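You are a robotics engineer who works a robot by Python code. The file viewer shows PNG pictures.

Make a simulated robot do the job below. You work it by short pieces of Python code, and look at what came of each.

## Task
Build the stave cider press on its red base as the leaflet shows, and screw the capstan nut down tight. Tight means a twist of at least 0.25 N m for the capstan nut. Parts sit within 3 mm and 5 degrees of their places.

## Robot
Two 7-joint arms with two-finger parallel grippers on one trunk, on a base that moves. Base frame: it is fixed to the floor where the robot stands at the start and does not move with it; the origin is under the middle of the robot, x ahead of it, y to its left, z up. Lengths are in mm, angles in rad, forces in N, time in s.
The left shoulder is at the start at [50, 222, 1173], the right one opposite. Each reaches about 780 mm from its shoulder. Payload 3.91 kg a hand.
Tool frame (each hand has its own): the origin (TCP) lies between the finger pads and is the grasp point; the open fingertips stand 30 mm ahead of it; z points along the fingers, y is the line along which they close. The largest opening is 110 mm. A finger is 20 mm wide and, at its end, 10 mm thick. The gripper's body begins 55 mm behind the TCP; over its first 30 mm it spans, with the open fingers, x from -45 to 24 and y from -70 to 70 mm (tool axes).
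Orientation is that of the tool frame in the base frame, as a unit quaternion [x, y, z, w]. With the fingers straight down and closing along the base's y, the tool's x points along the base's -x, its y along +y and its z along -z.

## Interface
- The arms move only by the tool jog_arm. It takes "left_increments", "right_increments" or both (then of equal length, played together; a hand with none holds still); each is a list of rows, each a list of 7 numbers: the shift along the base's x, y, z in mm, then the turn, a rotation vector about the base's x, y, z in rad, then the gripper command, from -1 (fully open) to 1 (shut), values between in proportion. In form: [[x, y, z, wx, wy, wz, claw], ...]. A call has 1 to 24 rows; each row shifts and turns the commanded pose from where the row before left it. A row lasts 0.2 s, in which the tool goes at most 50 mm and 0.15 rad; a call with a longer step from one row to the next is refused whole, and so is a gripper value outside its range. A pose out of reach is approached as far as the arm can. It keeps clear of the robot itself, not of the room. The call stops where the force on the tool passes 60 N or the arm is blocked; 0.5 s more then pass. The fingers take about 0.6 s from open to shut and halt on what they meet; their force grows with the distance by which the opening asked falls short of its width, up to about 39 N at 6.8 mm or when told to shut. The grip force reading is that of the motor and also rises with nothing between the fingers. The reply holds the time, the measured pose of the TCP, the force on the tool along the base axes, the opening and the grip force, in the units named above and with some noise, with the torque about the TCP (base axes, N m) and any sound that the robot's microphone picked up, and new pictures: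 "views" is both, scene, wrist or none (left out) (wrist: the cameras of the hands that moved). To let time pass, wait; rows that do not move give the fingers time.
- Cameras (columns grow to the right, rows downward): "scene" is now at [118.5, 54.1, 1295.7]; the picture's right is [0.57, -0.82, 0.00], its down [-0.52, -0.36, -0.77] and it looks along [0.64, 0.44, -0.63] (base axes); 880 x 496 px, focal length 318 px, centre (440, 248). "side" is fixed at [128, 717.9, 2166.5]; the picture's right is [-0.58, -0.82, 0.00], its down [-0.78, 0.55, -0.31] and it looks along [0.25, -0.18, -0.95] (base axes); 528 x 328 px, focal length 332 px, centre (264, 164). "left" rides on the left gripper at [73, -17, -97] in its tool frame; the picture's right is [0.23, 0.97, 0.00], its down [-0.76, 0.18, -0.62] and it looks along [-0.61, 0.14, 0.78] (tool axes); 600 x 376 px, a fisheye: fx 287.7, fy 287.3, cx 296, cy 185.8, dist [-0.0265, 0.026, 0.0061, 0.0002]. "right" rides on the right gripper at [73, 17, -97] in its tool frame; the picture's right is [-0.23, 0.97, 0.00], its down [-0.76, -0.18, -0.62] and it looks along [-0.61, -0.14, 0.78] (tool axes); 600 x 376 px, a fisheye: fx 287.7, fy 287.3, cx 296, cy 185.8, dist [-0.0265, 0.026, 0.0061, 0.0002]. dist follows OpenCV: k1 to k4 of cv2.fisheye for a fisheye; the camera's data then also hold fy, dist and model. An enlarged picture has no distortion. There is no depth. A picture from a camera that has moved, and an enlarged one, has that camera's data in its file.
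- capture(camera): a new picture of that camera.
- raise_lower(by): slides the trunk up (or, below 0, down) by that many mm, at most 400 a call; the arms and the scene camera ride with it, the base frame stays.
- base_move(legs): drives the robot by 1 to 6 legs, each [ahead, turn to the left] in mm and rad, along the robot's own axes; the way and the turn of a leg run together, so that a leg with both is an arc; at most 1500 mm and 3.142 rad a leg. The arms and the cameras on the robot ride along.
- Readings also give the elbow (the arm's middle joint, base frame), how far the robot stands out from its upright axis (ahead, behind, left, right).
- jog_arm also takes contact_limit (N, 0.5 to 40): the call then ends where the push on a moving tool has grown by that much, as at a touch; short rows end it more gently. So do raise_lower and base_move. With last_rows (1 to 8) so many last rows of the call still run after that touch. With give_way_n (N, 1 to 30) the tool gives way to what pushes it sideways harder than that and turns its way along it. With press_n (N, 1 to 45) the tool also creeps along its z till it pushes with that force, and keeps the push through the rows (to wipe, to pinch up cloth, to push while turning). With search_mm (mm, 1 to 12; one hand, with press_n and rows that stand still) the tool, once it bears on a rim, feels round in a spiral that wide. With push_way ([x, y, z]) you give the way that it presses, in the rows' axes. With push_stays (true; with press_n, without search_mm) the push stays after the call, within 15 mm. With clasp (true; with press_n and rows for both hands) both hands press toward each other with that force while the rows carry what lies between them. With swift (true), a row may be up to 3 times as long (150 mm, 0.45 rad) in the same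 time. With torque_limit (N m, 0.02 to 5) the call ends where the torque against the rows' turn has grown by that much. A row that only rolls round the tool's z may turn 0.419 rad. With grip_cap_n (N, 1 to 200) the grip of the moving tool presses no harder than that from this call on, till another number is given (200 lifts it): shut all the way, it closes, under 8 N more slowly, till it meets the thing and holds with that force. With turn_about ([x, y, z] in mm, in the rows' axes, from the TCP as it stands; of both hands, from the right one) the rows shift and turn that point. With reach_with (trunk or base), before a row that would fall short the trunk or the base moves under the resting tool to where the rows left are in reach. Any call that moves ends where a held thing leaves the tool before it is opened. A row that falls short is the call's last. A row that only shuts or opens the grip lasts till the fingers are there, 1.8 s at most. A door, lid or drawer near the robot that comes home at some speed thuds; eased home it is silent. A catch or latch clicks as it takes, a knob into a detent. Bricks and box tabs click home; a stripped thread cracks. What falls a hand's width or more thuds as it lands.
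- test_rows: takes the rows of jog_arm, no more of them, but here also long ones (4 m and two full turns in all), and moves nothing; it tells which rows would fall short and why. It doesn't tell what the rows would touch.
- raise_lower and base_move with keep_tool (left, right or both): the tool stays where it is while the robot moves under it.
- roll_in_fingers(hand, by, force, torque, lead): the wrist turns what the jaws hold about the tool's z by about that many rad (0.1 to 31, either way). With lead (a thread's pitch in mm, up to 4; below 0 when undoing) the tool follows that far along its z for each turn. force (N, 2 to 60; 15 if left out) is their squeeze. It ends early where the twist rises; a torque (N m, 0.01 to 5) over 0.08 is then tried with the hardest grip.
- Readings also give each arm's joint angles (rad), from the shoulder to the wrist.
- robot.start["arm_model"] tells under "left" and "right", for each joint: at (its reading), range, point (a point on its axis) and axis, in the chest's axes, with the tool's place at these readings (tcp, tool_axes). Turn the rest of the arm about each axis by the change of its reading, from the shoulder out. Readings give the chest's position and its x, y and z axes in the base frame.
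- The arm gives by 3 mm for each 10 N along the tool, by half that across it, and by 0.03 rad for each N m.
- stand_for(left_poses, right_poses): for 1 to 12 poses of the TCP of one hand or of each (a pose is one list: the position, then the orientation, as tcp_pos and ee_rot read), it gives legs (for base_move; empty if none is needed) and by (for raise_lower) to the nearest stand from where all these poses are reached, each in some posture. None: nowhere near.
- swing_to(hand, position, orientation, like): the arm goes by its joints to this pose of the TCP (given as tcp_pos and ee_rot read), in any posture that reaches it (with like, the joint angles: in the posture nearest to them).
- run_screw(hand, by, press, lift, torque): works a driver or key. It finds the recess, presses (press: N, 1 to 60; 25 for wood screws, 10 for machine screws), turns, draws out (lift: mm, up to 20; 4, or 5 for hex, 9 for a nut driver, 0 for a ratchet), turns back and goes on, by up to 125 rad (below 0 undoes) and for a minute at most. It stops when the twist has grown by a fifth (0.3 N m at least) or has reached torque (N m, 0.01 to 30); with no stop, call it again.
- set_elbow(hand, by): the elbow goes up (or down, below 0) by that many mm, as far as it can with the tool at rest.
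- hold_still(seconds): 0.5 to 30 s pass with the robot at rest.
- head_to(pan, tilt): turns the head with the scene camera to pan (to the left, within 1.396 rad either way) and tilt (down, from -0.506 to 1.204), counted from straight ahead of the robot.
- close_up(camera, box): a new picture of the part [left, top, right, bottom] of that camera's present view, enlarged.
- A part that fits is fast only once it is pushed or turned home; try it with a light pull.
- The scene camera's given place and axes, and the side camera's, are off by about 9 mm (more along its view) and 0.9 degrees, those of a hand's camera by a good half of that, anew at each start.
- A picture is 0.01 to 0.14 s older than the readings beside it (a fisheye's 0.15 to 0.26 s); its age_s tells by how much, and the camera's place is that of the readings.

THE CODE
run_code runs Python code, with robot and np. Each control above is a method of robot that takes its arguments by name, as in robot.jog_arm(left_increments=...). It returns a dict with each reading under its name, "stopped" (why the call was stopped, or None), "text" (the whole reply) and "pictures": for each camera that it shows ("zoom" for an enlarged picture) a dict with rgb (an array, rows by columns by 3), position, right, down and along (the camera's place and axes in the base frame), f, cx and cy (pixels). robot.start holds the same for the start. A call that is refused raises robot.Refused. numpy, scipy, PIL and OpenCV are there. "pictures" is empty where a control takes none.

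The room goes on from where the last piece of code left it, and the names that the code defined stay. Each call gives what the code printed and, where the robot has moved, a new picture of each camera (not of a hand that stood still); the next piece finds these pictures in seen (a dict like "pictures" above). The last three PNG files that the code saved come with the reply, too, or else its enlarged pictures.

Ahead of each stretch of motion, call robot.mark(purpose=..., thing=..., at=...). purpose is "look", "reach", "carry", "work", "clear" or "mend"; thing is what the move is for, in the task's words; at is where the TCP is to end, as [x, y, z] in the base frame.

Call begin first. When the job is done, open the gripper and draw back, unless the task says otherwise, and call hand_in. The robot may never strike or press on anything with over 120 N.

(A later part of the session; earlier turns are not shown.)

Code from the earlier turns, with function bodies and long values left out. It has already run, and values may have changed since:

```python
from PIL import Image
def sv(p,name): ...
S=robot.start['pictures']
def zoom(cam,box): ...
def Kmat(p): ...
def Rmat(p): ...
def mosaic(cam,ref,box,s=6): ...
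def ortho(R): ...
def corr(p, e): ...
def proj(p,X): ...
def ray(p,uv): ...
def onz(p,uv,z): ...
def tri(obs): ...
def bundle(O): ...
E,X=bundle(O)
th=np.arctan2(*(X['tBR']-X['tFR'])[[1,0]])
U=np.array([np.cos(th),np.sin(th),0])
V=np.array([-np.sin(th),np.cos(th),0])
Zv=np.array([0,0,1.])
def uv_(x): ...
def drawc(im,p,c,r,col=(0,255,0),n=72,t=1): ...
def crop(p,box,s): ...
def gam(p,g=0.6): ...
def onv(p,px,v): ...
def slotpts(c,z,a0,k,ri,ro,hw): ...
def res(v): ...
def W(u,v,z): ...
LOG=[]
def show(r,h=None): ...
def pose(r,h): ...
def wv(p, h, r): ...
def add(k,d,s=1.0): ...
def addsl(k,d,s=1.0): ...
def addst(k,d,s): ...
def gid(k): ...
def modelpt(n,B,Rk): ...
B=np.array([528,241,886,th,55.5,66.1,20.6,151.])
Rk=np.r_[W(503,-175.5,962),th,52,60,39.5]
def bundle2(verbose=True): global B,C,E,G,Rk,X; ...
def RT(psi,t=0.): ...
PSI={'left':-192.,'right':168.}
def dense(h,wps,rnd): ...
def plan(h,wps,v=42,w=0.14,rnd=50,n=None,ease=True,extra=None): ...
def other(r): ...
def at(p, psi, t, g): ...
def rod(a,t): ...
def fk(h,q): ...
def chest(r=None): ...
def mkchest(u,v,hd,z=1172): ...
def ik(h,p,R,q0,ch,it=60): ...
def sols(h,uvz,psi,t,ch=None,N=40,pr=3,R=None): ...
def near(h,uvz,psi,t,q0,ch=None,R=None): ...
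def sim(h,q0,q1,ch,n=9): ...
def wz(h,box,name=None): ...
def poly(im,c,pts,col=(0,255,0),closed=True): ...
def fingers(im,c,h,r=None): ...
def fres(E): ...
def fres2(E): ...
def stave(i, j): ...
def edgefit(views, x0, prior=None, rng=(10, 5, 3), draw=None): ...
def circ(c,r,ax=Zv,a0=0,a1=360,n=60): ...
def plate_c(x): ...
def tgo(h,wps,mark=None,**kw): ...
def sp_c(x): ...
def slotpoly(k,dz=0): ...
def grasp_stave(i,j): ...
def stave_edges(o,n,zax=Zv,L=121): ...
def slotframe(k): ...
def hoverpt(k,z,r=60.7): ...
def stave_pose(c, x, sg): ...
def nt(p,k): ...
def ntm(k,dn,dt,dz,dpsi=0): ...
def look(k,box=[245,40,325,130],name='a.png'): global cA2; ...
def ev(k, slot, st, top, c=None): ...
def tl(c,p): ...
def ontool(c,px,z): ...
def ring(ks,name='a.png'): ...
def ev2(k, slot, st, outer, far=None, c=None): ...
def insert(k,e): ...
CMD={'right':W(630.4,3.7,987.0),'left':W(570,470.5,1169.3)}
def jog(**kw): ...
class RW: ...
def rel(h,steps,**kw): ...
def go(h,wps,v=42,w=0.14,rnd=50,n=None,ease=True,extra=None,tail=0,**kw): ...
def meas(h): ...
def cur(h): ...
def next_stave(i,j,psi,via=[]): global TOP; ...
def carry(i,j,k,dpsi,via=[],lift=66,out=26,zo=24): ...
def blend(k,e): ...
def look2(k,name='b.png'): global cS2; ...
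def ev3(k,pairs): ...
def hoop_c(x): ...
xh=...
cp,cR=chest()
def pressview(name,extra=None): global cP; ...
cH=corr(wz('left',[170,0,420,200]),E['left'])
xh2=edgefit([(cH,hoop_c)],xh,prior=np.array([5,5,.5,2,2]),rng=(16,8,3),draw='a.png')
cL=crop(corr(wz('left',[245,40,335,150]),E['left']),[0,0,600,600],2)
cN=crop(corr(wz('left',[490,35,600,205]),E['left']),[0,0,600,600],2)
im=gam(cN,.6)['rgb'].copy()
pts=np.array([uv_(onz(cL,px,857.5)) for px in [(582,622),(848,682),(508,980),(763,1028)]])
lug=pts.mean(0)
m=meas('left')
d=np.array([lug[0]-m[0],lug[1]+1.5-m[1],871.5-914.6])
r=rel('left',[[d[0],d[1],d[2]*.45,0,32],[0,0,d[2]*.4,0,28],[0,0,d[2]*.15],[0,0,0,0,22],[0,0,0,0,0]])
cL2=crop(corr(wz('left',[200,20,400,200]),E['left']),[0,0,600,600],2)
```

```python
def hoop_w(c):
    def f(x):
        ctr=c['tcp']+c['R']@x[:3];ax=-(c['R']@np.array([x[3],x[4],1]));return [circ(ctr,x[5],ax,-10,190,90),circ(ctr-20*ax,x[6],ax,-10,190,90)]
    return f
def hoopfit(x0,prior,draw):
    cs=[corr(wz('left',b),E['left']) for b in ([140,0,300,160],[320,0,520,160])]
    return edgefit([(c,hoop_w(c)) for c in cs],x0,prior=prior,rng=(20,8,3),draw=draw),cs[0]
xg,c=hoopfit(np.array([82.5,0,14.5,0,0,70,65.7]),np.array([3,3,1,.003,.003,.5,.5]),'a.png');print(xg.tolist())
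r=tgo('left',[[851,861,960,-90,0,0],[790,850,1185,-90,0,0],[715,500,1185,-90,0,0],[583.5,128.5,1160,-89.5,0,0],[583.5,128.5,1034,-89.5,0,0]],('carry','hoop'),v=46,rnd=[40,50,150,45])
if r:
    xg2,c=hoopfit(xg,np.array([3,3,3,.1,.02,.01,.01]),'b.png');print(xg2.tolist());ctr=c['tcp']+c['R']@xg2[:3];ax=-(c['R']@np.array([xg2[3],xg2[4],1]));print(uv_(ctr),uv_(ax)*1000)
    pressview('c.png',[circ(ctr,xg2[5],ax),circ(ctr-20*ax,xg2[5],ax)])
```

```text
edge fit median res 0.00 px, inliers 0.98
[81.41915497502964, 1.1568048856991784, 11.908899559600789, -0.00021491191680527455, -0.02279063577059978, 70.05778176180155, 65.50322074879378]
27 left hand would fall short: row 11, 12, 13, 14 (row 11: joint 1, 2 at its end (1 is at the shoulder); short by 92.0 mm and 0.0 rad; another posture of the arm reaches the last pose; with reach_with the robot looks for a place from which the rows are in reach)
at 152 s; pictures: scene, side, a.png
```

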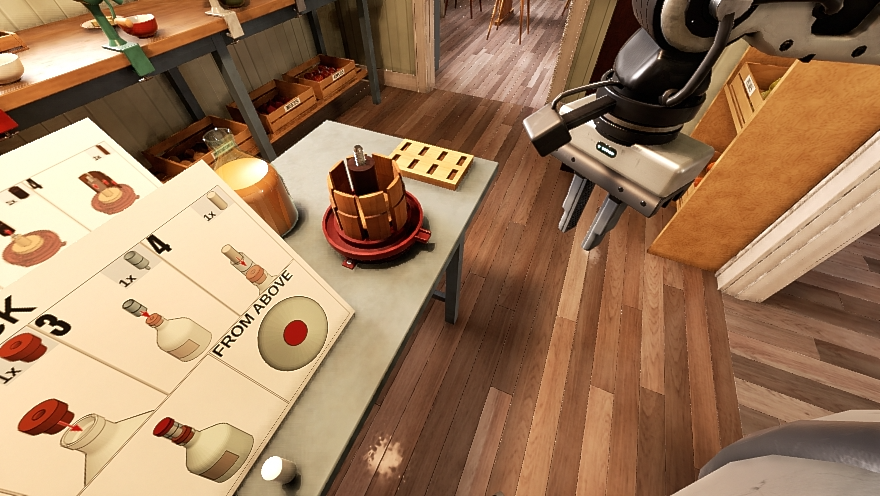

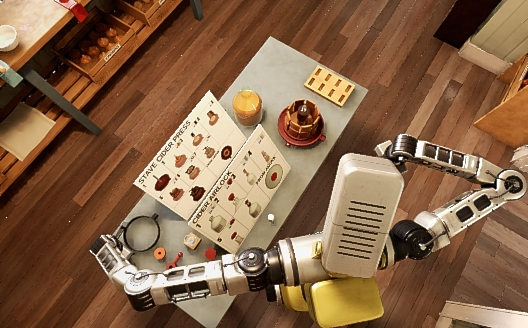

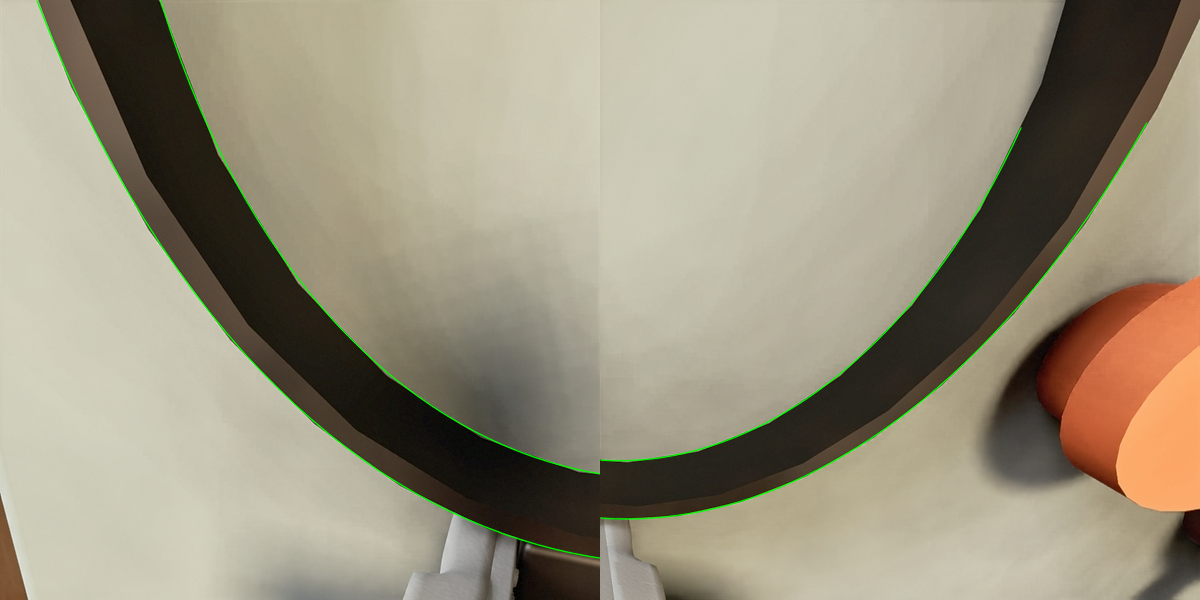

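```python
r=tgo('left',[[852,861,960,-90,0,0],[800,850,1185,-90,0,0]],('carry','hoop'),v=46,rnd=[40])
if r:
    xg2,c=hoopfit(xg,np.array([3,3,3,.1,.02,.01,.01]),'b.png');print(xg2.tolist())
    q=near('left',[584,128,1120],-89.5,0,[1.95,0,-1.9,.86,-1.2,1.5,0.1]);sim('left',r['left_joint angles'],q,chest(),11)
```

```text
9 every row is in reach
   follow error [ 1.68 -0.28  1.1 ]
t 154.0 stopped None robot [11.9, 558.0, -0.43] chest [12.0, 557.9, 1227.4]
left uvz [ 801.68  849.72 1186.1 ] x [0.001, -1.0, -0.005] z [-0.003, 0.005, -1.0] F [ 0.36  0.4  -3.7 ] T [0.26 0.   0.01] w 15.8 g 39.2
   q [0.97, 2.061, -0.853, 1.386, -1.337, 1.789, -1.328] elbow [ 524.88  898.2  1309.6 ]
  >> left joints allow a turn about the tool's z of: [1.571, -4.887]
   edge fit median res 0.00 px, inliers 0.98
[81.46582086069235, 1.279171595719164, 11.792375032594526, 0.0016755827990878774, -0.024842055237998522, 70.05804994768512, 65.50284718777769]
  q [ 1.87 -0.02 -1.88  0.87 -1.14  1.54  0.07] elbow [ 582.  417. 1310.]
    [ 801.  848. 1186.] wrist [ 802.  847. 1376.] elb [ 525.  896. 1310.]
    [ 830.  784. 1127.] wrist [ 847.  807. 1315.] elb [ 571.  879. 1270.]
    [ 847.  704. 1084.] wrist [ 881.  743. 1266.] elb [ 613.  847. 1238.]
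    [ 852.  615. 1056.] wrist [ 901.  662. 1233.] elb [ 650.  802. 1216.]
    [ 843.  523. 1043.] wrist [ 905.  570. 1216.] elb [ 677.  747. 1205.]
    [ 821.  434. 1042.] wrist [ 891.  475. 1214.] elb [ 694.  686. 1206.]
    [ 788.  351. 1051.] wrist [ 858.  383. 1225.] elb [ 698.  623. 1216.]
    [ 745.  279. 1067.] wrist [ 808.  299. 1244.] elb [ 689.  562. 1235.]
    [ 695.  217. 1085.] wrist [ 744.  228. 1268.] elb [ 666.  505. 1260.]
    [ 640.  167. 1103.] wrist [ 668.  170. 1291.] elb [ 630.  456. 1286.]
    [ 584.  128. 1120.] wrist [ 584.  128. 1310.] elb [ 582.  417. 1310.]
at 154 s; pictures: scene, left, side, b.png
```

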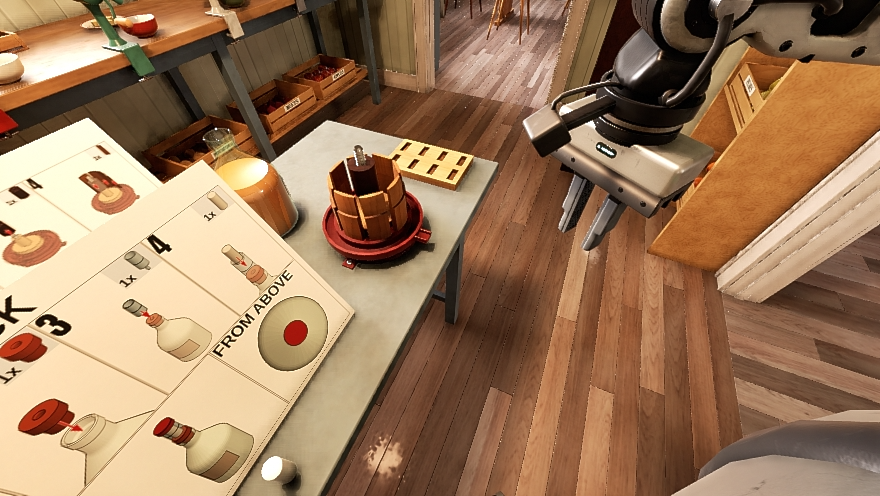

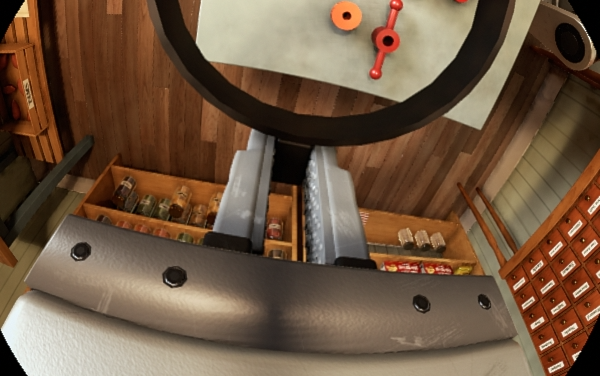

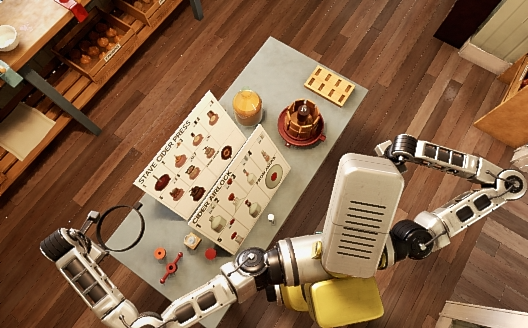

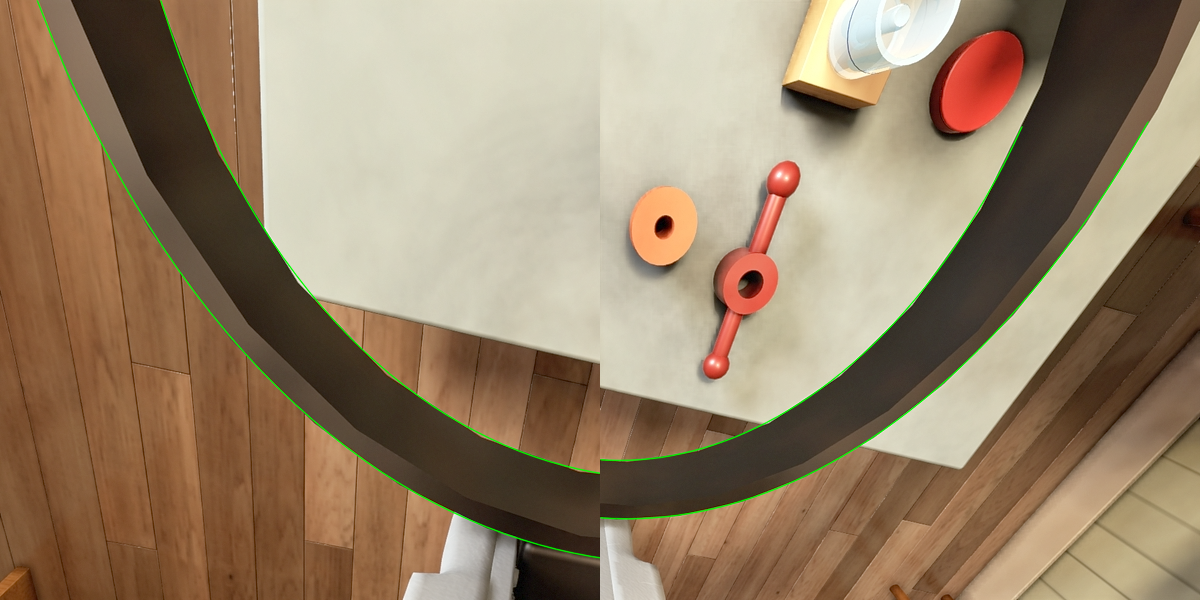

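```python
def predict(h,wps,every=2,**kw):
    rows,Q=plan(h,wps,**kw);q=np.array(LOG[-1][h+'_joint angles']);ch=chest()
    for i in range(1,len(Q)):
        for s in (.33,.66,1):
            p=Q[i-1]*(1-s)+s*Q[i];q=ik(h,W(*p[:3]),RT(*p[3:5]).as_matrix(),q,ch)
            if q is None: print('lost at',i);return
        if i%every==0 or i==len(Q)-1: print(i,Q[i,:3].round(),q,uv_(ch[0]+ch[1]@fk(h,q)[2][3]).round())
wps=[[715,500,1185,-90,0,0],[583.5,128.5,1175,-89.5,0,0],[583.5,128.5,1034,-89.5,0,0]]
tgo('left',wps,None,v=46,rnd=[150,45]);predict('left',wps,v=46,rnd=[150,45])
```

```text
21 left hand would fall short: row 14, 15, 16, 17, 18, 21 (row 14: joint 1, 2 at its end (1 is at the shoulder); short by 20.0 mm and 0.0 rad; another posture of the arm reaches the last pose; with reach_with the robot looks for a place from which the rows are in reach)
2 [ 784.  784. 1185.] [ 0.97  2.05 -0.8   1.6  -1.3   1.78 -1.09] [ 527.  896. 1310.]
4 [ 763.  697. 1185.] [ 0.9   1.94 -0.62  1.8  -1.27  1.82 -0.77] [ 556.  882. 1300.]
lost at 6
at 154 s; pictures: scene, side
```

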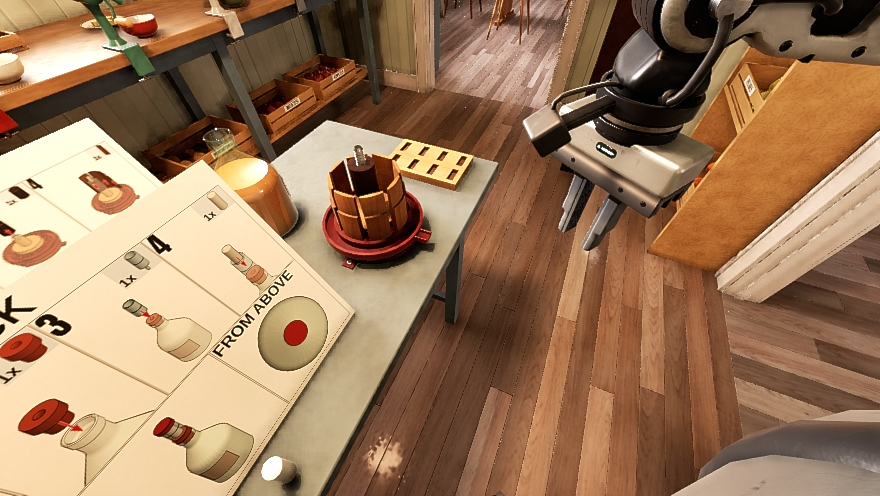

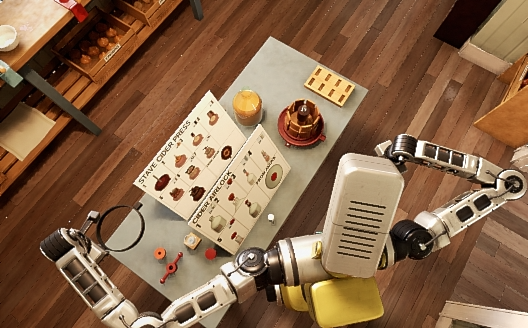

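```python
q0=np.array(LOG[-1]['left_joint angles']);ch=chest()
hp=np.array([[81.5+r_*np.cos(a),r_*np.sin(a),35] for r_ in (70,) for a in np.linspace(0,6.28,12)]+[[174,0,35],[-10,0,35]])
def score(q1):
    zs=[];tl_=[];ez=[]
    for s in np.linspace(0,1,21):
        t,R,pts,_=fk('left',q0*(1-s)+s*q1);zs.append((ch[0]+(t+hp@R.T)@ch[1].T)[:,2].min());tl_.append(np.degrees(np.arccos(-R[2,2])));ez.append(ch[0][2]+pts[3][2])
    return min(zs),max(tl_),min(ez)
for tp in ([760,640,1190],[740,520,1190],[690,380,1190],[640,260,1190],[584,128,1190]):
    out=sols('left',tp,-90,0,N=120,pr=0);c_=[(score(q),m,q,e) for m,q,e in out if q[1]<1.5 and q[2]<0 and q[5]>0 and m>.08]
    c_.sort(key=lambda o:-o[0][0]);print(tp,len(c_))
    for o in c_[:3]: print('   ',np.round(o[0],1),round(o[1],2),o[2],o[3].round())
```

```text
[760, 640, 1190] 0
[740, 520, 1190] 2
    [1083.4   13.2 1231.1] 0.1 [ 2.2   1.31 -1.79  1.82 -1.31  1.91 -0.23] [ 659.  778. 1280.]
    [1080.8   13.8 1230.2] 0.12 [ 2.27  1.3  -1.87  1.82 -1.3   1.89 -0.24] [ 657.  780. 1285.]
[690, 380, 1190] 2
    [1061.3   20.6 1230.4] 0.43 [ 2.34  0.82 -2.11  1.7  -1.08  1.58 -0.04] [ 662.  667. 1369.]
    [1060.6   20.9 1230.4] 0.44 [ 2.35  0.82 -2.13  1.7  -1.07  1.57 -0.04] [ 660.  667. 1371.]
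[640, 260, 1190] 2
    [1047.8   27.3 1225.4] 0.36 [ 2.3   0.37 -2.2   1.4  -0.85  1.43 -0.02] [ 620.  547. 1407.]
    [1047.7   27.4 1225.4] 0.35 [ 2.3   0.37 -2.21  1.4  -0.84  1.43 -0.02] [ 619.  546. 1408.]
[584, 128, 1190] 4
    [1034.1   20.8 1202.6] 0.15 [ 1.8  -0.07 -1.39  0.71 -1.54  1.85  0.03] [ 572.  405. 1299.]
    [1013.1   31.6 1210.5] 0.28 [ 2.06 -0.12 -2.11  0.71 -0.82  1.6  -0.08] [ 548.  413. 1357.]
    [1009.7   33.3 1211. ] 0.26 [ 2.1  -0.14 -2.21  0.71 -0.71  1.58 -0.11] [ 541.  413. 1364.]
at 154 s; pictures: none, as the robot has not moved
```

```python
LEAF=[((512,837),(666,1105),226,648),((742,837),(894,1105),221,643)]
def leafdist(Pw):
    Pu=np.c_[Pw@U,Pw@V,Pw[:,2]];d=[]
    for a,b,v0,v1 in LEAF:
        a=np.array(a,float);b=np.array(b,float);s=np.clip((Pu[:,[0,2]]-a)@(b-a)/((b-a)@(b-a)),0,1);e=Pu[:,[0,2]]-(a+s[:,None]*(b-a));dv=np.maximum(0,np.maximum(v0-Pu[:,1],Pu[:,1]-v1));d.append(np.sqrt((e**2).sum(1)+dv**2))
    return np.min(d)
def score2(q1):
    d=[];tl_=[];z=[]
    for s in np.linspace(0,1,25):
        t,R,pts,_=fk('left',q0*(1-s)+s*q1);Pw=ch[0]+(t+hp@R.T)@ch[1].T;d.append(leafdist(Pw));tl_.append(np.degrees(np.arccos(min(1,-R[2,2]))));z.append(ch[0][2]+t[2])
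    return min(d),max(tl_),min(z)
res_=[]
for tp in ([890,800,1190],[880,780,1200],[860,740,1200],[840,700,1200],[820,650,1210],[800,600,1220],[780,550,1230],[750,480,1240],[720,400,1260]):
  for t_ in (0,12):
    for j1 in (1.8,2.1,2.4,2.7):
        q=ik('left',W(*tp)+Zv*(t_*3),RT(-90,t_).as_matrix(),[j1,1.3,.5-j1,1.2,-1.3,1.8,-.8],ch,200)
        if q is not None and q[1]<1.45 and q[5]<1.97 and q[0]<2.85: res_.append((score2(q),tp,t_,q,uv_(ch[0]+ch[1]@fk('left',q)[2][3])))
res_.sort(key=lambda o:-o[0][0])
for o in res_[:22]: print(np.round(o[0],1),o[1],o[2],o[3],o[4].round())
```

```text
[  14.9   19.  1134.8] [780, 550, 1230] 12 [ 2.48  1.32 -1.89  1.56 -1.23  1.94 -0.45] [ 647.  792. 1296.]
[  14.5   18.4 1142.6] [750, 480, 1240] 12 [ 2.19  1.17 -1.58  1.6  -1.23  1.92 -0.24] [ 667.  747. 1305.]
[  12.8   19.8 1123.7] [800, 600, 1220] 12 [ 2.78  1.39 -2.21  1.51 -1.27  1.96 -0.61] [ 633.  816. 1287.]
[  11.7   21.1 1122.8] [780, 550, 1230] 12 [ 2.72  1.29 -2.2   1.57 -1.17  1.87 -0.48] [ 637.  798. 1313.]
[  10.1   20.8 1131.7] [750, 480, 1240] 12 [ 2.43  1.16 -1.88  1.6  -1.15  1.84 -0.28] [ 656.  756. 1326.]
[   7.2   23.  1120.8] [750, 480, 1240] 12 [ 2.64  1.11 -2.18  1.6  -1.06  1.74 -0.33] [ 642.  763. 1350.]
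[   7.2   17.7 1108.6] [780, 550, 1230] 0 [ 2.65  1.23 -2.27  1.61 -1.24  1.9  -0.46] [ 643.  784. 1322.]
[   6.7   20.6 1137.1] [720, 400, 1260] 12 [ 2.18  0.94 -1.57  1.51 -1.19  1.86 -0.1 ] [ 674.  685. 1337.]
[   6.3   17.8 1118.4] [750, 480, 1240] 0 [ 2.37  1.09 -1.95  1.62 -1.2   1.89 -0.26] [ 662.  737. 1332.]
[   3.9   20.2 1107.4] [750, 480, 1240] 0 [ 2.57  1.03 -2.24  1.61 -1.1   1.79 -0.31] [ 648.  741. 1360.]
[   1.2   23.2 1127.5] [720, 400, 1260] 12 [ 2.38  0.92 -1.86  1.51 -1.07  1.75 -0.16] [ 659.  696. 1365.]
[   0.6   25.8 1118. ] [720, 400, 1260] 12 [ 2.56  0.87 -2.14  1.51 -0.95  1.64 -0.22] [ 640.  702. 1393.]
[   0.4   20.9 1115.1] [720, 400, 1260] 0 [ 2.32  0.84 -1.92  1.5  -1.1   1.83 -0.15] [ 662.  670. 1367.]
[   0.2   23.5 1105.7] [720, 400, 1260] 0 [ 2.49  0.78 -2.19  1.5  -0.97  1.72 -0.22] [ 643.  673. 1397.]
[   0.    18.2 1124.7] [720, 400, 1260] 0 [ 2.13  0.87 -1.63  1.5  -1.23  1.95 -0.09] [ 678.  662. 1336.]
at 154 s; pictures: none, as the robot has not moved
```

```python
end=[[583.5,128.5,1175,-89.5,0,0],[583.5,128.5,1034,-89.5,0,0]]
cands={'A':[[885,835,1150,-90,6,0],[830,640,1185,-90,6,0]],'B':[[895,830,1160,-90,8,0],[850,640,1185,-90,8,0]],'C':[[870,780,1180,-90,12,0],[800,560,1185,-90,12,0]],'D':[[850,740,1180,-90,15,0],[760,520,1185,-90,15,0]],'E':[[900,800,1180,-90,0,0],[850,600,1185,-90,0,0]],'F':[[900,780,1180,-90,10,0],[850,560,1185,-90,10,0]]}
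for n,v_ in cands.items():
    print(n);rows,Q=plan('left',v_+end[:1],v=46,rnd=[40,150]);print(len(rows),robot.test_rows(left_increments=rows[:24])['text'][:170]);predict('left',v_+end[:1],every=2,v=46,rnd=[40,150])
```

```text
A
20 every row is in reach
2 [ 863.  837. 1159.] [ 0.86  1.82 -0.69  1.08 -1.43  1.8  -1.42] [ 583.  869. 1279.]
4 [ 862.  754. 1165.] [ 0.84  1.73 -0.55  1.26 -1.46  1.84 -1.16] [ 600.  857. 1264.]
6 [ 835.  668. 1177.] [ 0.87  1.59 -0.41  1.49 -1.52  1.96 -0.84] [ 623.  837. 1239.]
lost at 7
B
21 left hand would fall short: row 17, 18, 19, 20, 21 (row 17: joint 1, 2 at its end (1 is at the shoulder); short by 39.0 mm and 0.017 rad; another posture of the arm reach
2 [ 863.  837. 1169.] [ 0.83  1.81 -0.63  1.05 -1.44  1.83 -1.43] [ 585.  867. 1280.]
4 [ 879.  763. 1169.] [ 0.74  1.64 -0.33  1.11 -1.58  1.92 -1.24] [ 617.  843. 1249.]
lost at 6
C
19 every row is in reach
2 [ 848.  801. 1182.] [ 0.89  1.85 -0.65  1.19 -1.35  1.83 -1.3 ] [ 577.  872. 1284.]
4 [ 849.  714. 1182.] [ 0.86  1.73 -0.52  1.34 -1.36  1.84 -1.04] [ 600.  857. 1264.]
6 [ 820.  626. 1183.] [ 0.89  1.56 -0.4   1.56 -1.43  1.91 -0.72] [ 627.  832. 1235.]
8 [ 786.  541. 1184.] [ 1.12  1.32 -0.53  1.7  -1.52  2.01 -0.42] [ 663.  779. 1206.]
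10 [ 748.  457. 1183.] [ 1.35  1.12 -0.78  1.76 -1.54  2.01 -0.16] [ 687.  719. 1209.]
12 [ 707.  375. 1181.] [ 1.47  0.86 -0.94  1.71 -1.57  2.01  0.05] [ 699.  643. 1217.]
14 [ 666.  293. 1179.] [ 1.53  0.58 -1.04  1.55 -1.63  2.01  0.17] [ 688.  559. 1228.]
16 [ 625.  211. 1177.] [ 1.6   0.29 -1.12  1.26 -1.7   1.98  0.18] [ 652.  478. 1244.]
18 [ 590.  141. 1175.] [ 1.67 -0.01 -1.18  0.86 -1.75  1.93  0.09] [ 592.  413. 1266.]
19 [ 584.  128. 1175.] [ 1.69 -0.07 -1.19  0.76 -1.76  1.92  0.06] [ 577.  401. 1271.]
D
19 every row is in reach
2 [ 828.  789. 1182.] [ 0.95  1.92 -0.75  1.34 -1.28  1.79 -1.22] [ 559.  883. 1291.]
4 [ 835.  703. 1181.] [ 0.94  1.79 -0.64  1.43 -1.25  1.76 -1.  ] [ 587.  867. 1270.]
6 [ 801.  620. 1183.] [ 0.94  1.68 -0.54  1.66 -1.29  1.77 -0.69] [ 608.  851. 1253.]
8 [ 766.  537. 1184.] [ 1.03  1.39 -0.47  1.8  -1.43  1.92 -0.36] [ 652.  797. 1210.]
10 [ 730.  455. 1183.] [ 1.23  1.11 -0.63  1.84 -1.53  2.01 -0.1 ] [ 685.  721. 1194.]
12 [ 694.  373. 1181.] [ 1.4   0.86 -0.85  1.77 -1.58  2.01  0.1 ] [ 698.  643. 1206.]
14 [ 657.  292. 1179.] [ 1.5   0.58 -0.99  1.59 -1.65  2.01  0.2 ] [ 688.  558. 1220.]
16 [ 620.  210. 1177.] [ 1.58  0.28 -1.08  1.29 -1.72  1.99  0.2 ] [ 651.  477. 1239.]
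18 [ 589.  141. 1175.] [ 1.66 -0.01 -1.15  0.87 -1.78  1.94  0.09] [ 592.  412. 1263.]
19 [ 584.  128. 1175.] [ 1.68 -0.08 -1.16  0.76 -1.79  1.93  0.05] [ 576.  400. 1269.]
E
20 left hand would fall short: row 16, 17, 18, 19, 20 (row 16: joint 1, 2 at its end (1 is at the shoulder); short by 42.0 mm and 0.0 rad; another posture of the arm reaches
2 [ 862.  819. 1182.] [ 0.73  1.8  -0.48  1.13 -1.53  1.88 -1.34] [ 590.  862. 1283.]
4 [ 885.  742. 1181.] [-0.01  1.77  0.23  1.13 -1.48  1.85 -1.18] [ 622.  828. 1290.]
6 [ 861.  654. 1183.] [-0.17  1.87  0.31  1.34 -1.31  1.76 -0.91] [ 627.  812. 1315.]
8 [ 827.  569. 1184.] [-0.33  2.01  0.4   1.5  -1.16  1.63 -0.68] [ 633.  781. 1348.]
10 [ 786.  487. 1183.] [-0.47  2.19  0.5   1.59 -1.03  1.51 -0.48] [ 638.  735. 1379.]
12 [ 741.  407. 1181.] [-0.6   2.39  0.61  1.61 -0.92  1.41 -0.31] [ 638.  675. 1404.]
14 [ 696.  328. 1179.] [-0.77  2.57  0.82  1.52 -0.9   1.41 -0.14] [ 640.  609. 1403.]
lost at 15
F
20 left hand would fall short: row 16, 17, 18, 19, 20 (row 16: joint 1, 2 at its end (1 is at the shoulder); short by 33.0 mm and 0.017 rad; another posture of the arm reach
2 [ 856.  811. 1182.] [ 0.82  1.82 -0.57  1.14 -1.43  1.86 -1.33] [ 584.  867. 1282.]
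lost at 3
at 154 s; pictures: scene, side
```

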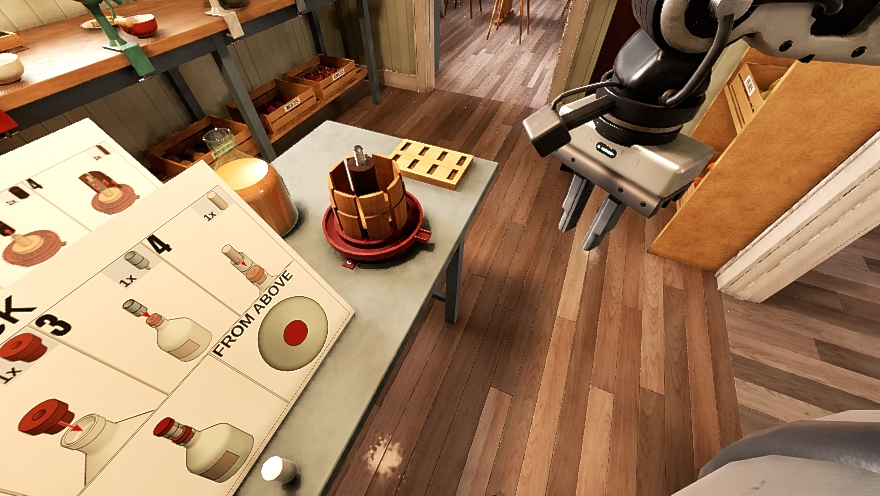

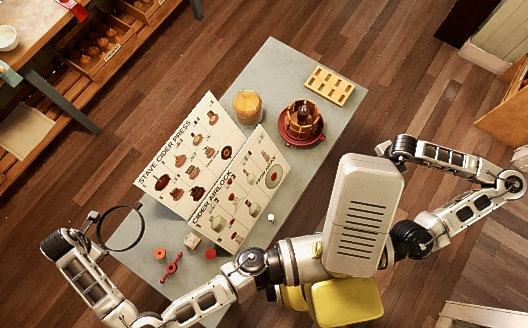

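```python
r=tgo('left',[[860,760,1180,-90,14,0],[785,545,1190,-90,13,0],[583.5,128.5,1175,-89.5,0,0],[583.5,128.5,1095,-89.5,0,0]],('carry','hoop'),v=46,rnd=[40,150,40])
def hoopnow():
    global xg2,hctr,hax
    xg2,c=hoopfit(xg2,np.array([3,3,3,.1,.02,.01,.01]),'b.png');print(np.round(xg2,3).tolist());hctr=c['tcp']+c['R']@xg2[:3];hax=-(c['R']@np.array([xg2[3],xg2[4],1]));print(uv_(hctr),uv_(hax)*1000)
    pressview('c.png',[circ(hctr,xg2[5],hax),circ(hctr-20*hax,xg2[5],hax)])
if r: hoopnow()
```

```text
21 every row is in reach
   follow error [ 2.29 -0.63 -1.  ]
t 158.7 stopped None robot [11.9, 558.0, -0.43] chest [12.0, 557.5, 1227.2]
left uvz [ 585.79  127.87 1094.  ] x [0.007, -1.0, 0.005] z [0.003, -0.005, -1.0] F [ 0.62 -0.34 -2.5 ] T [0.26 0.04 0.01] w 15.8 g 38.9
   q [1.642, 0.014, -1.482, 0.902, -1.574, 1.681, 0.122] elbow [ 596.83  414.22 1252.3 ]
  >> left joints allow a turn about the tool's z of: [2.967, -2.793]
   edge fit median res 0.00 px, inliers 0.98
[81.582, 1.455, 11.766, 0.001, -0.026, 70.058, 65.502]
[ 584.93   46.22 1082.63] [-29.26   5.64 999.9 ]
at 159 s; pictures: scene, left, side, b.png, c.png
```

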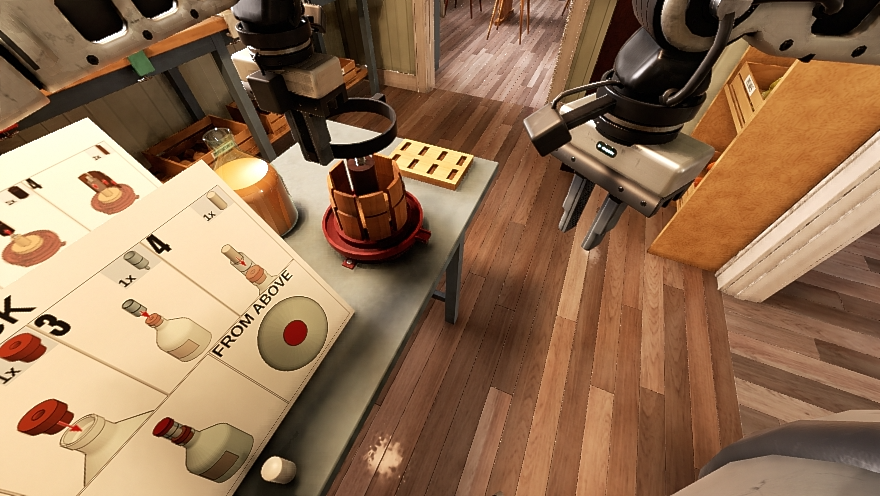

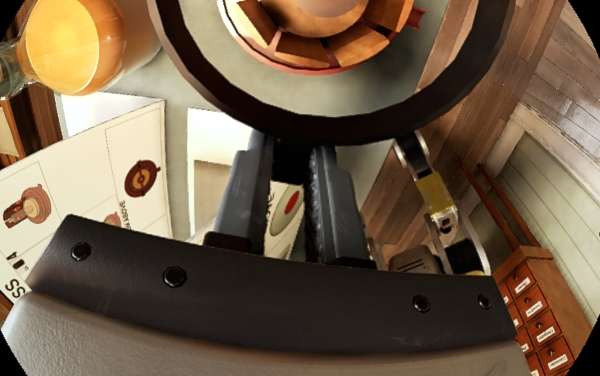

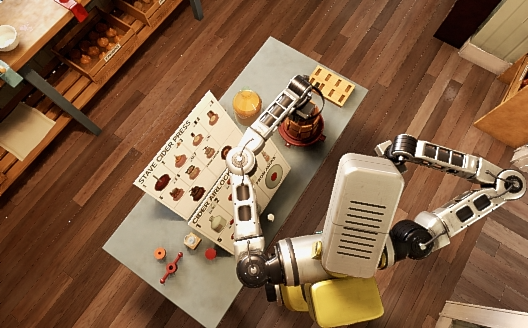

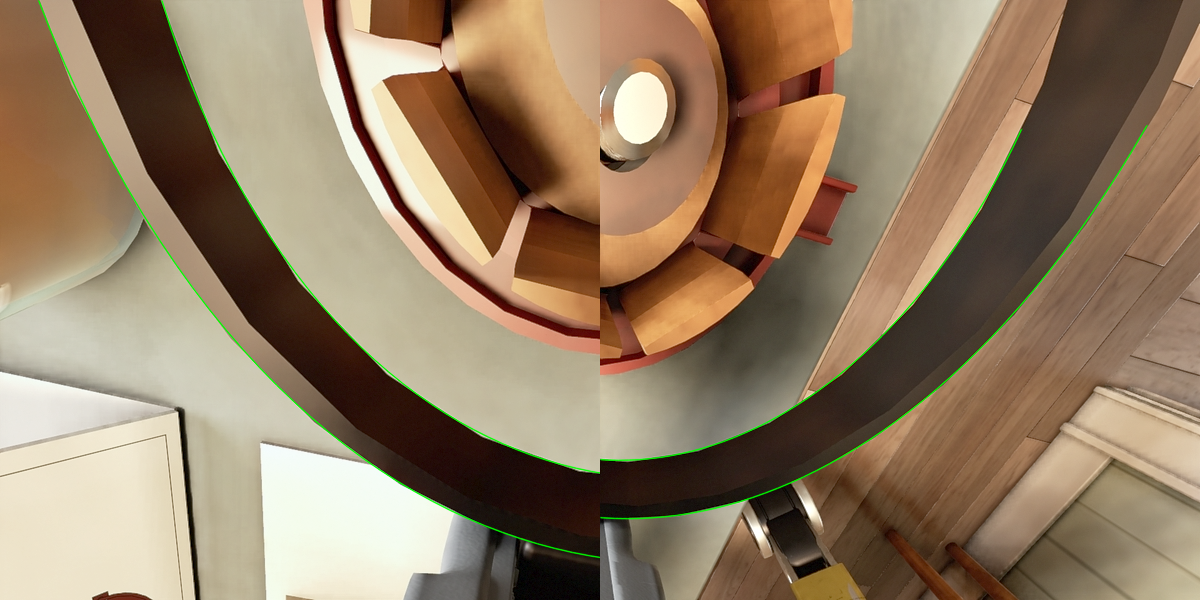

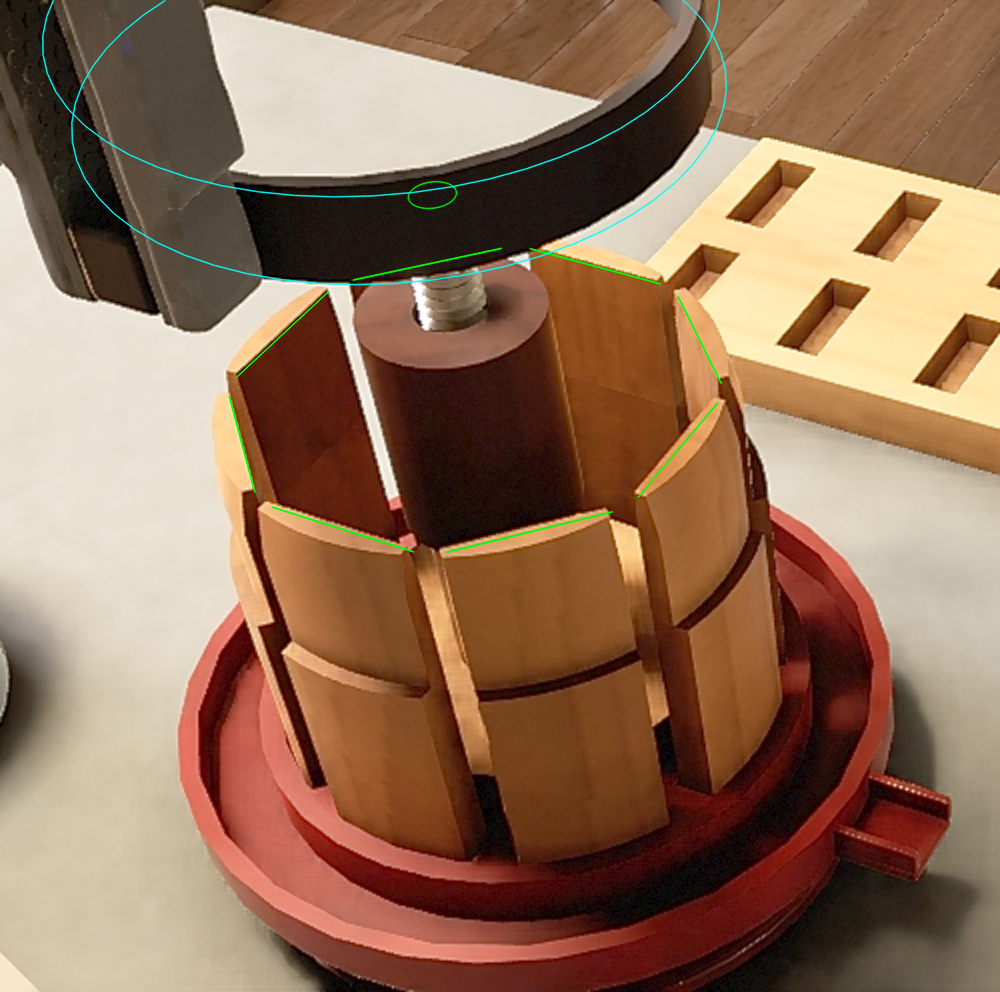

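```python
def hoopviews(ctr):
    p=proj(corr(seen['scene'],E['scene']),ctr-20*Zv);a=crop(corr(zoom('scene',[p[0]-60,p[1]-48,p[0]+60,p[1]+48]),E['scene']),[150,0,730,496],2)
    p=proj(corr(S['side'],E['side']),ctr);b=crop(corr(zoom('side',[p[0]-44,p[1]-27.3,p[0]+44,p[1]+27.3]),E['side']),[100,0,428,328],3)
    return a,b
def hoopdraw(a,b,ctr,ax=Zv,hh=22):
    for c,nm in ((a,'a.png'),(b,'b.png')):
        im=gam(c,.5)['rgb'].copy()
        for r_,d in ((70,0),(66,0),(70,hh),(66,hh)): poly(im,c,circ(ctr-d*ax,r_,ax),(0,255,255) if d else (0,255,0),closed=False)
        fingers(im,c,'left');Image.fromarray(im).save(nm)
ha,hb=hoopviews(hctr);t,R=pose(LOG[-1],'left');c0=t+R.apply([82.5,0,12.5]);print(uv_(c0));hoopdraw(ha,hb,c0)
c=crop(corr(wz('left',[200,0,440,150]),E['left']),[0,0,600,600],2);im=gam(c,.5)['rgb'].copy()
for r_,d in ((70,0),(66,0),(66,22)): poly(im,c,circ(c0-d*Zv,r_,Zv,-30,210),(0,255,255) if d else (0,255,0),closed=False)
poly(im,c,circ(modelpt('spin',B,Rk),5.4));Image.fromarray(im).save('c.png')
```

```text
[ 586.38   45.31 1081.91]
at 159 s; pictures: a.png, b.png, c.png
```

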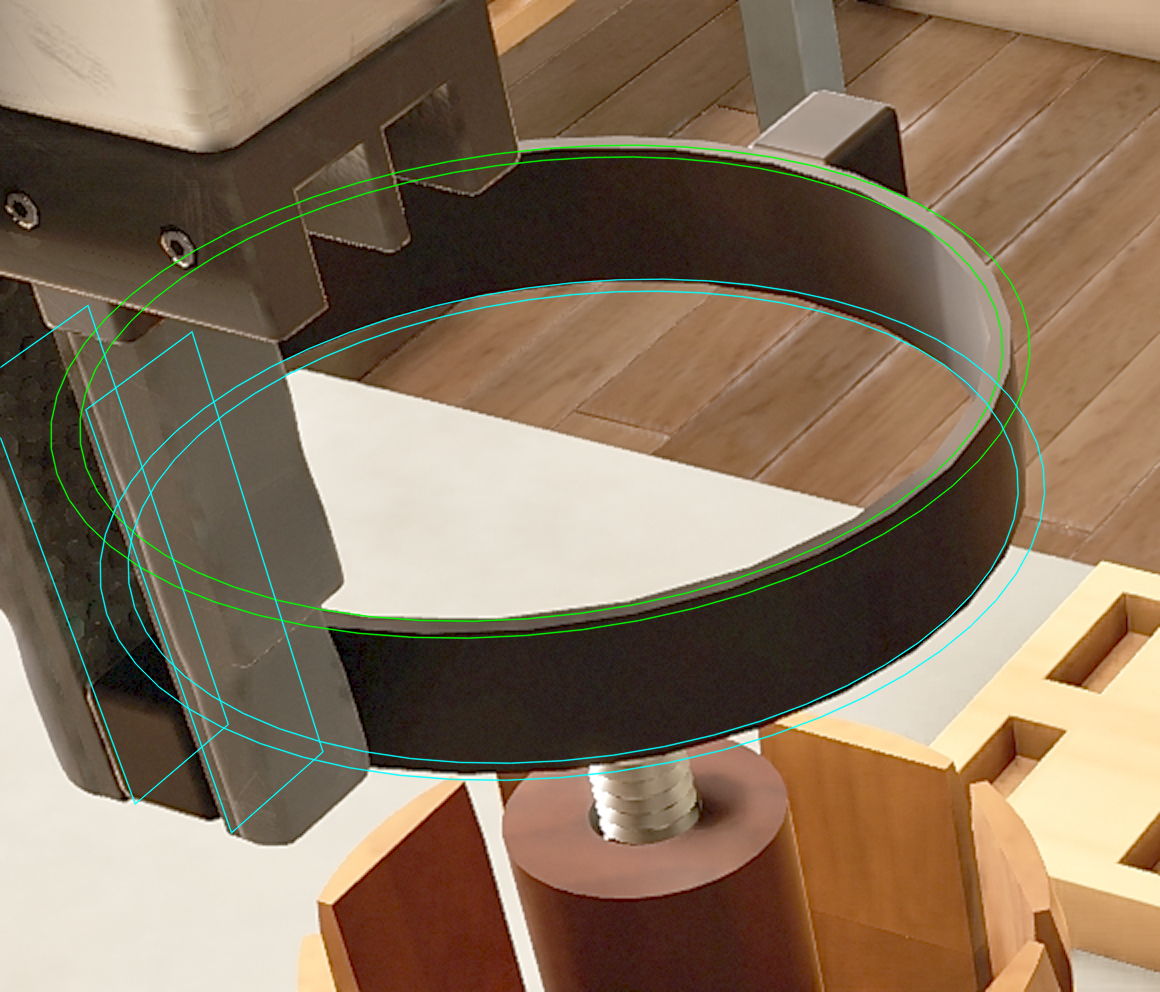

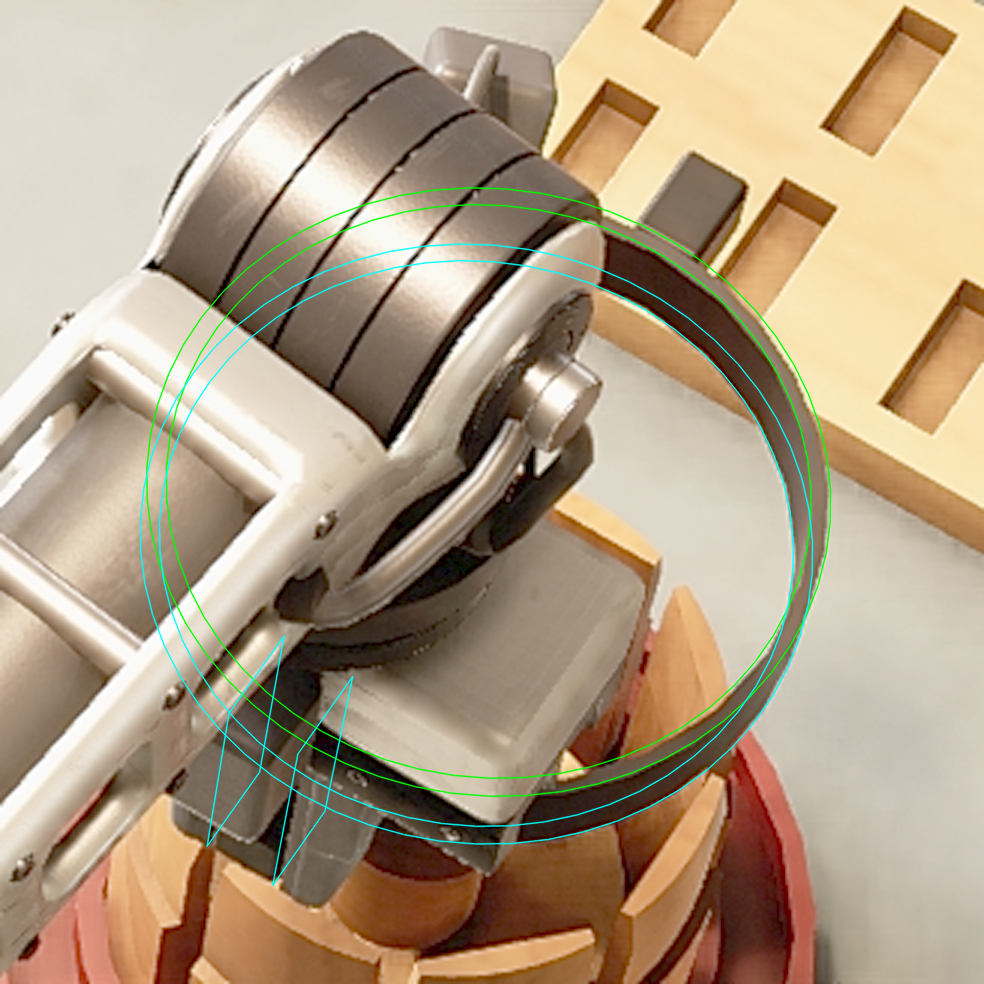

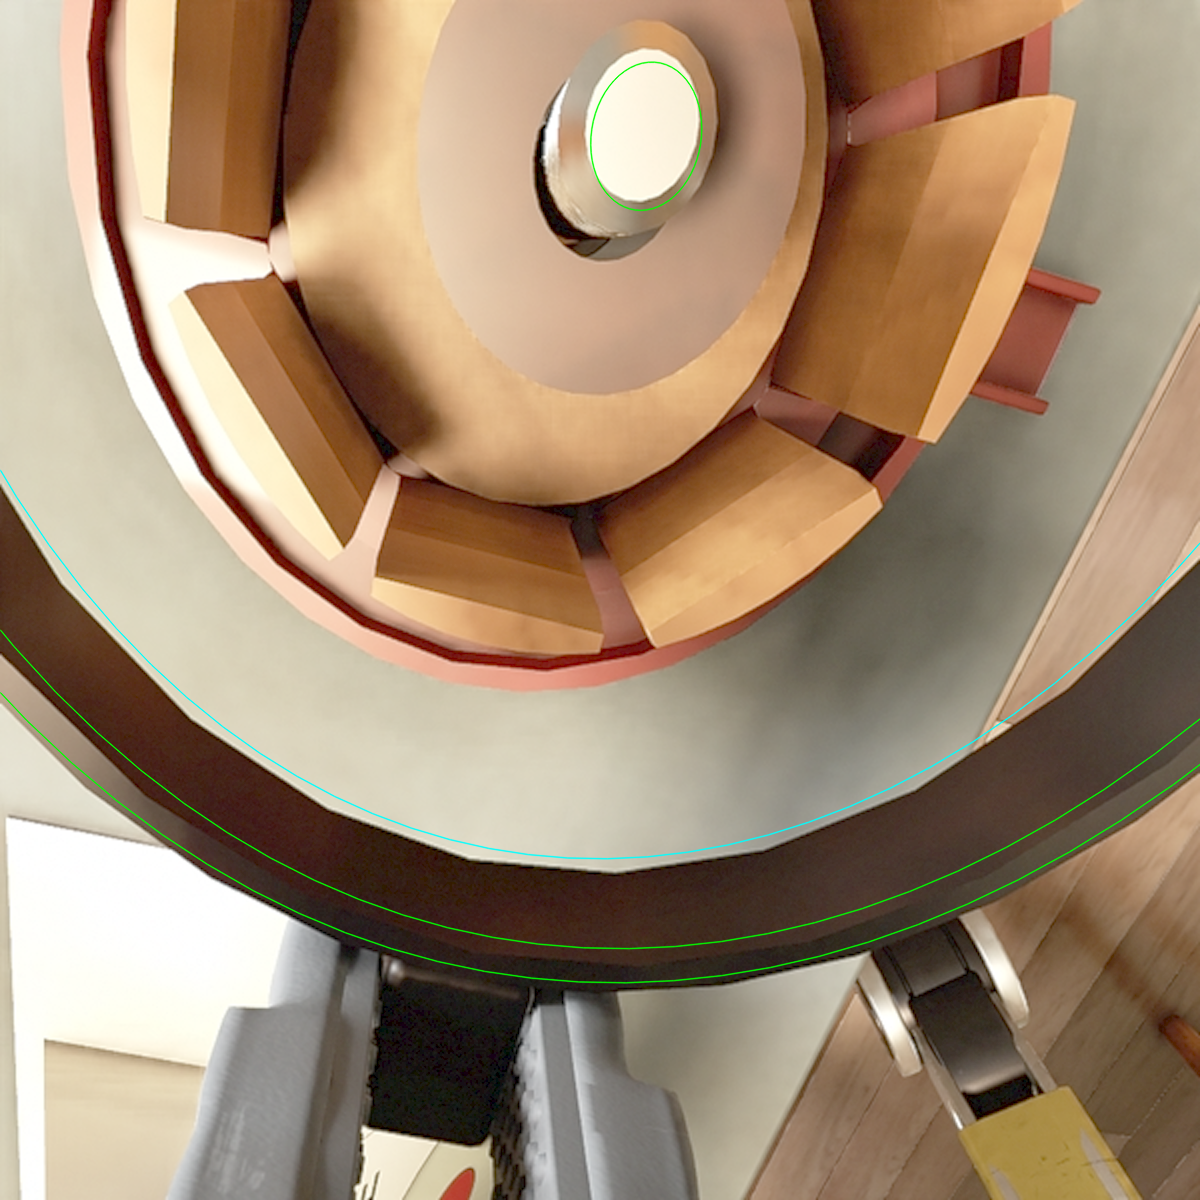

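```python
robot.mark(purpose='carry',thing='hoop',at=W(583,127.3,978).tolist())
r=rel('left',[[-1.3,-.4,-20],[-1.4,-.4,-32],[0,0,-12],[0,0,-4]])
def hoopall(x0):
    ha,hb=hoopviews(W(*x0[:3]));hc=corr(wz('left',[170,0,470,150]),E['left'])
    def mk(spec):
        def f(x):
            c=W(*x[:3]);ax=W(x[3],x[4],1);return [circ(c-d*x[7]*ax,x[5] if o else x[6],ax,a0,a1,40) for o,d,a0,a1 in spec]
        return f
    x=edgefit([(ha,mk([(1,0,230,330),(0,1,260,350),(1,1,125,200),(0,0,115,170)])),(hb,mk([(1,0,190,255),(0,1,200,280)])),(hc,mk([(1,0,20,160),(0,1,20,160)]))],np.array(x0),prior=np.array([3,3,3,.02,.02,1,1,1]),rng=(14,7,3),draw='a.png')
    print(np.round(x,3).tolist());return x
t,R=pose(LOG[-1],'left');xh=hoopall([*uv_(t+R.apply([81.7,-.7,12])),0,0,69,65.7,22])
sv(gam(crop(wz('left',[150,0,500,150]),[0,0,600,600],2),.5),'c.png')
```

```text
follow error [-1.03 -0.29 -0.4 ]
t 160.0 stopped None robot [11.9, 558.0, -0.43] chest [12.0, 557.4, 1227.2]
left uvz [ 580.23  127.28 1026.4 ] x [0.007, -1.0, 0.005] z [0.003, -0.005, -1.0] F [-0.11  0.57 -2.5 ] T [0.21 0.03 0.02] w 15.8 g 39.0
   q [1.529, 0.021, -1.536, 0.941, -1.628, 1.569, 0.147] elbow [ 601.54  414.81 1214.8 ]
  >> left joints allow a turn about the tool's z of: [3.142, -2.793]
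   edge fit median res 0.51 px, inliers 0.82
[581.03, 46.736, 1015.709, 0.008, 0.013, 68.872, 65.537, 21.876]
at 160 s; pictures: scene, left, side, c.png
```

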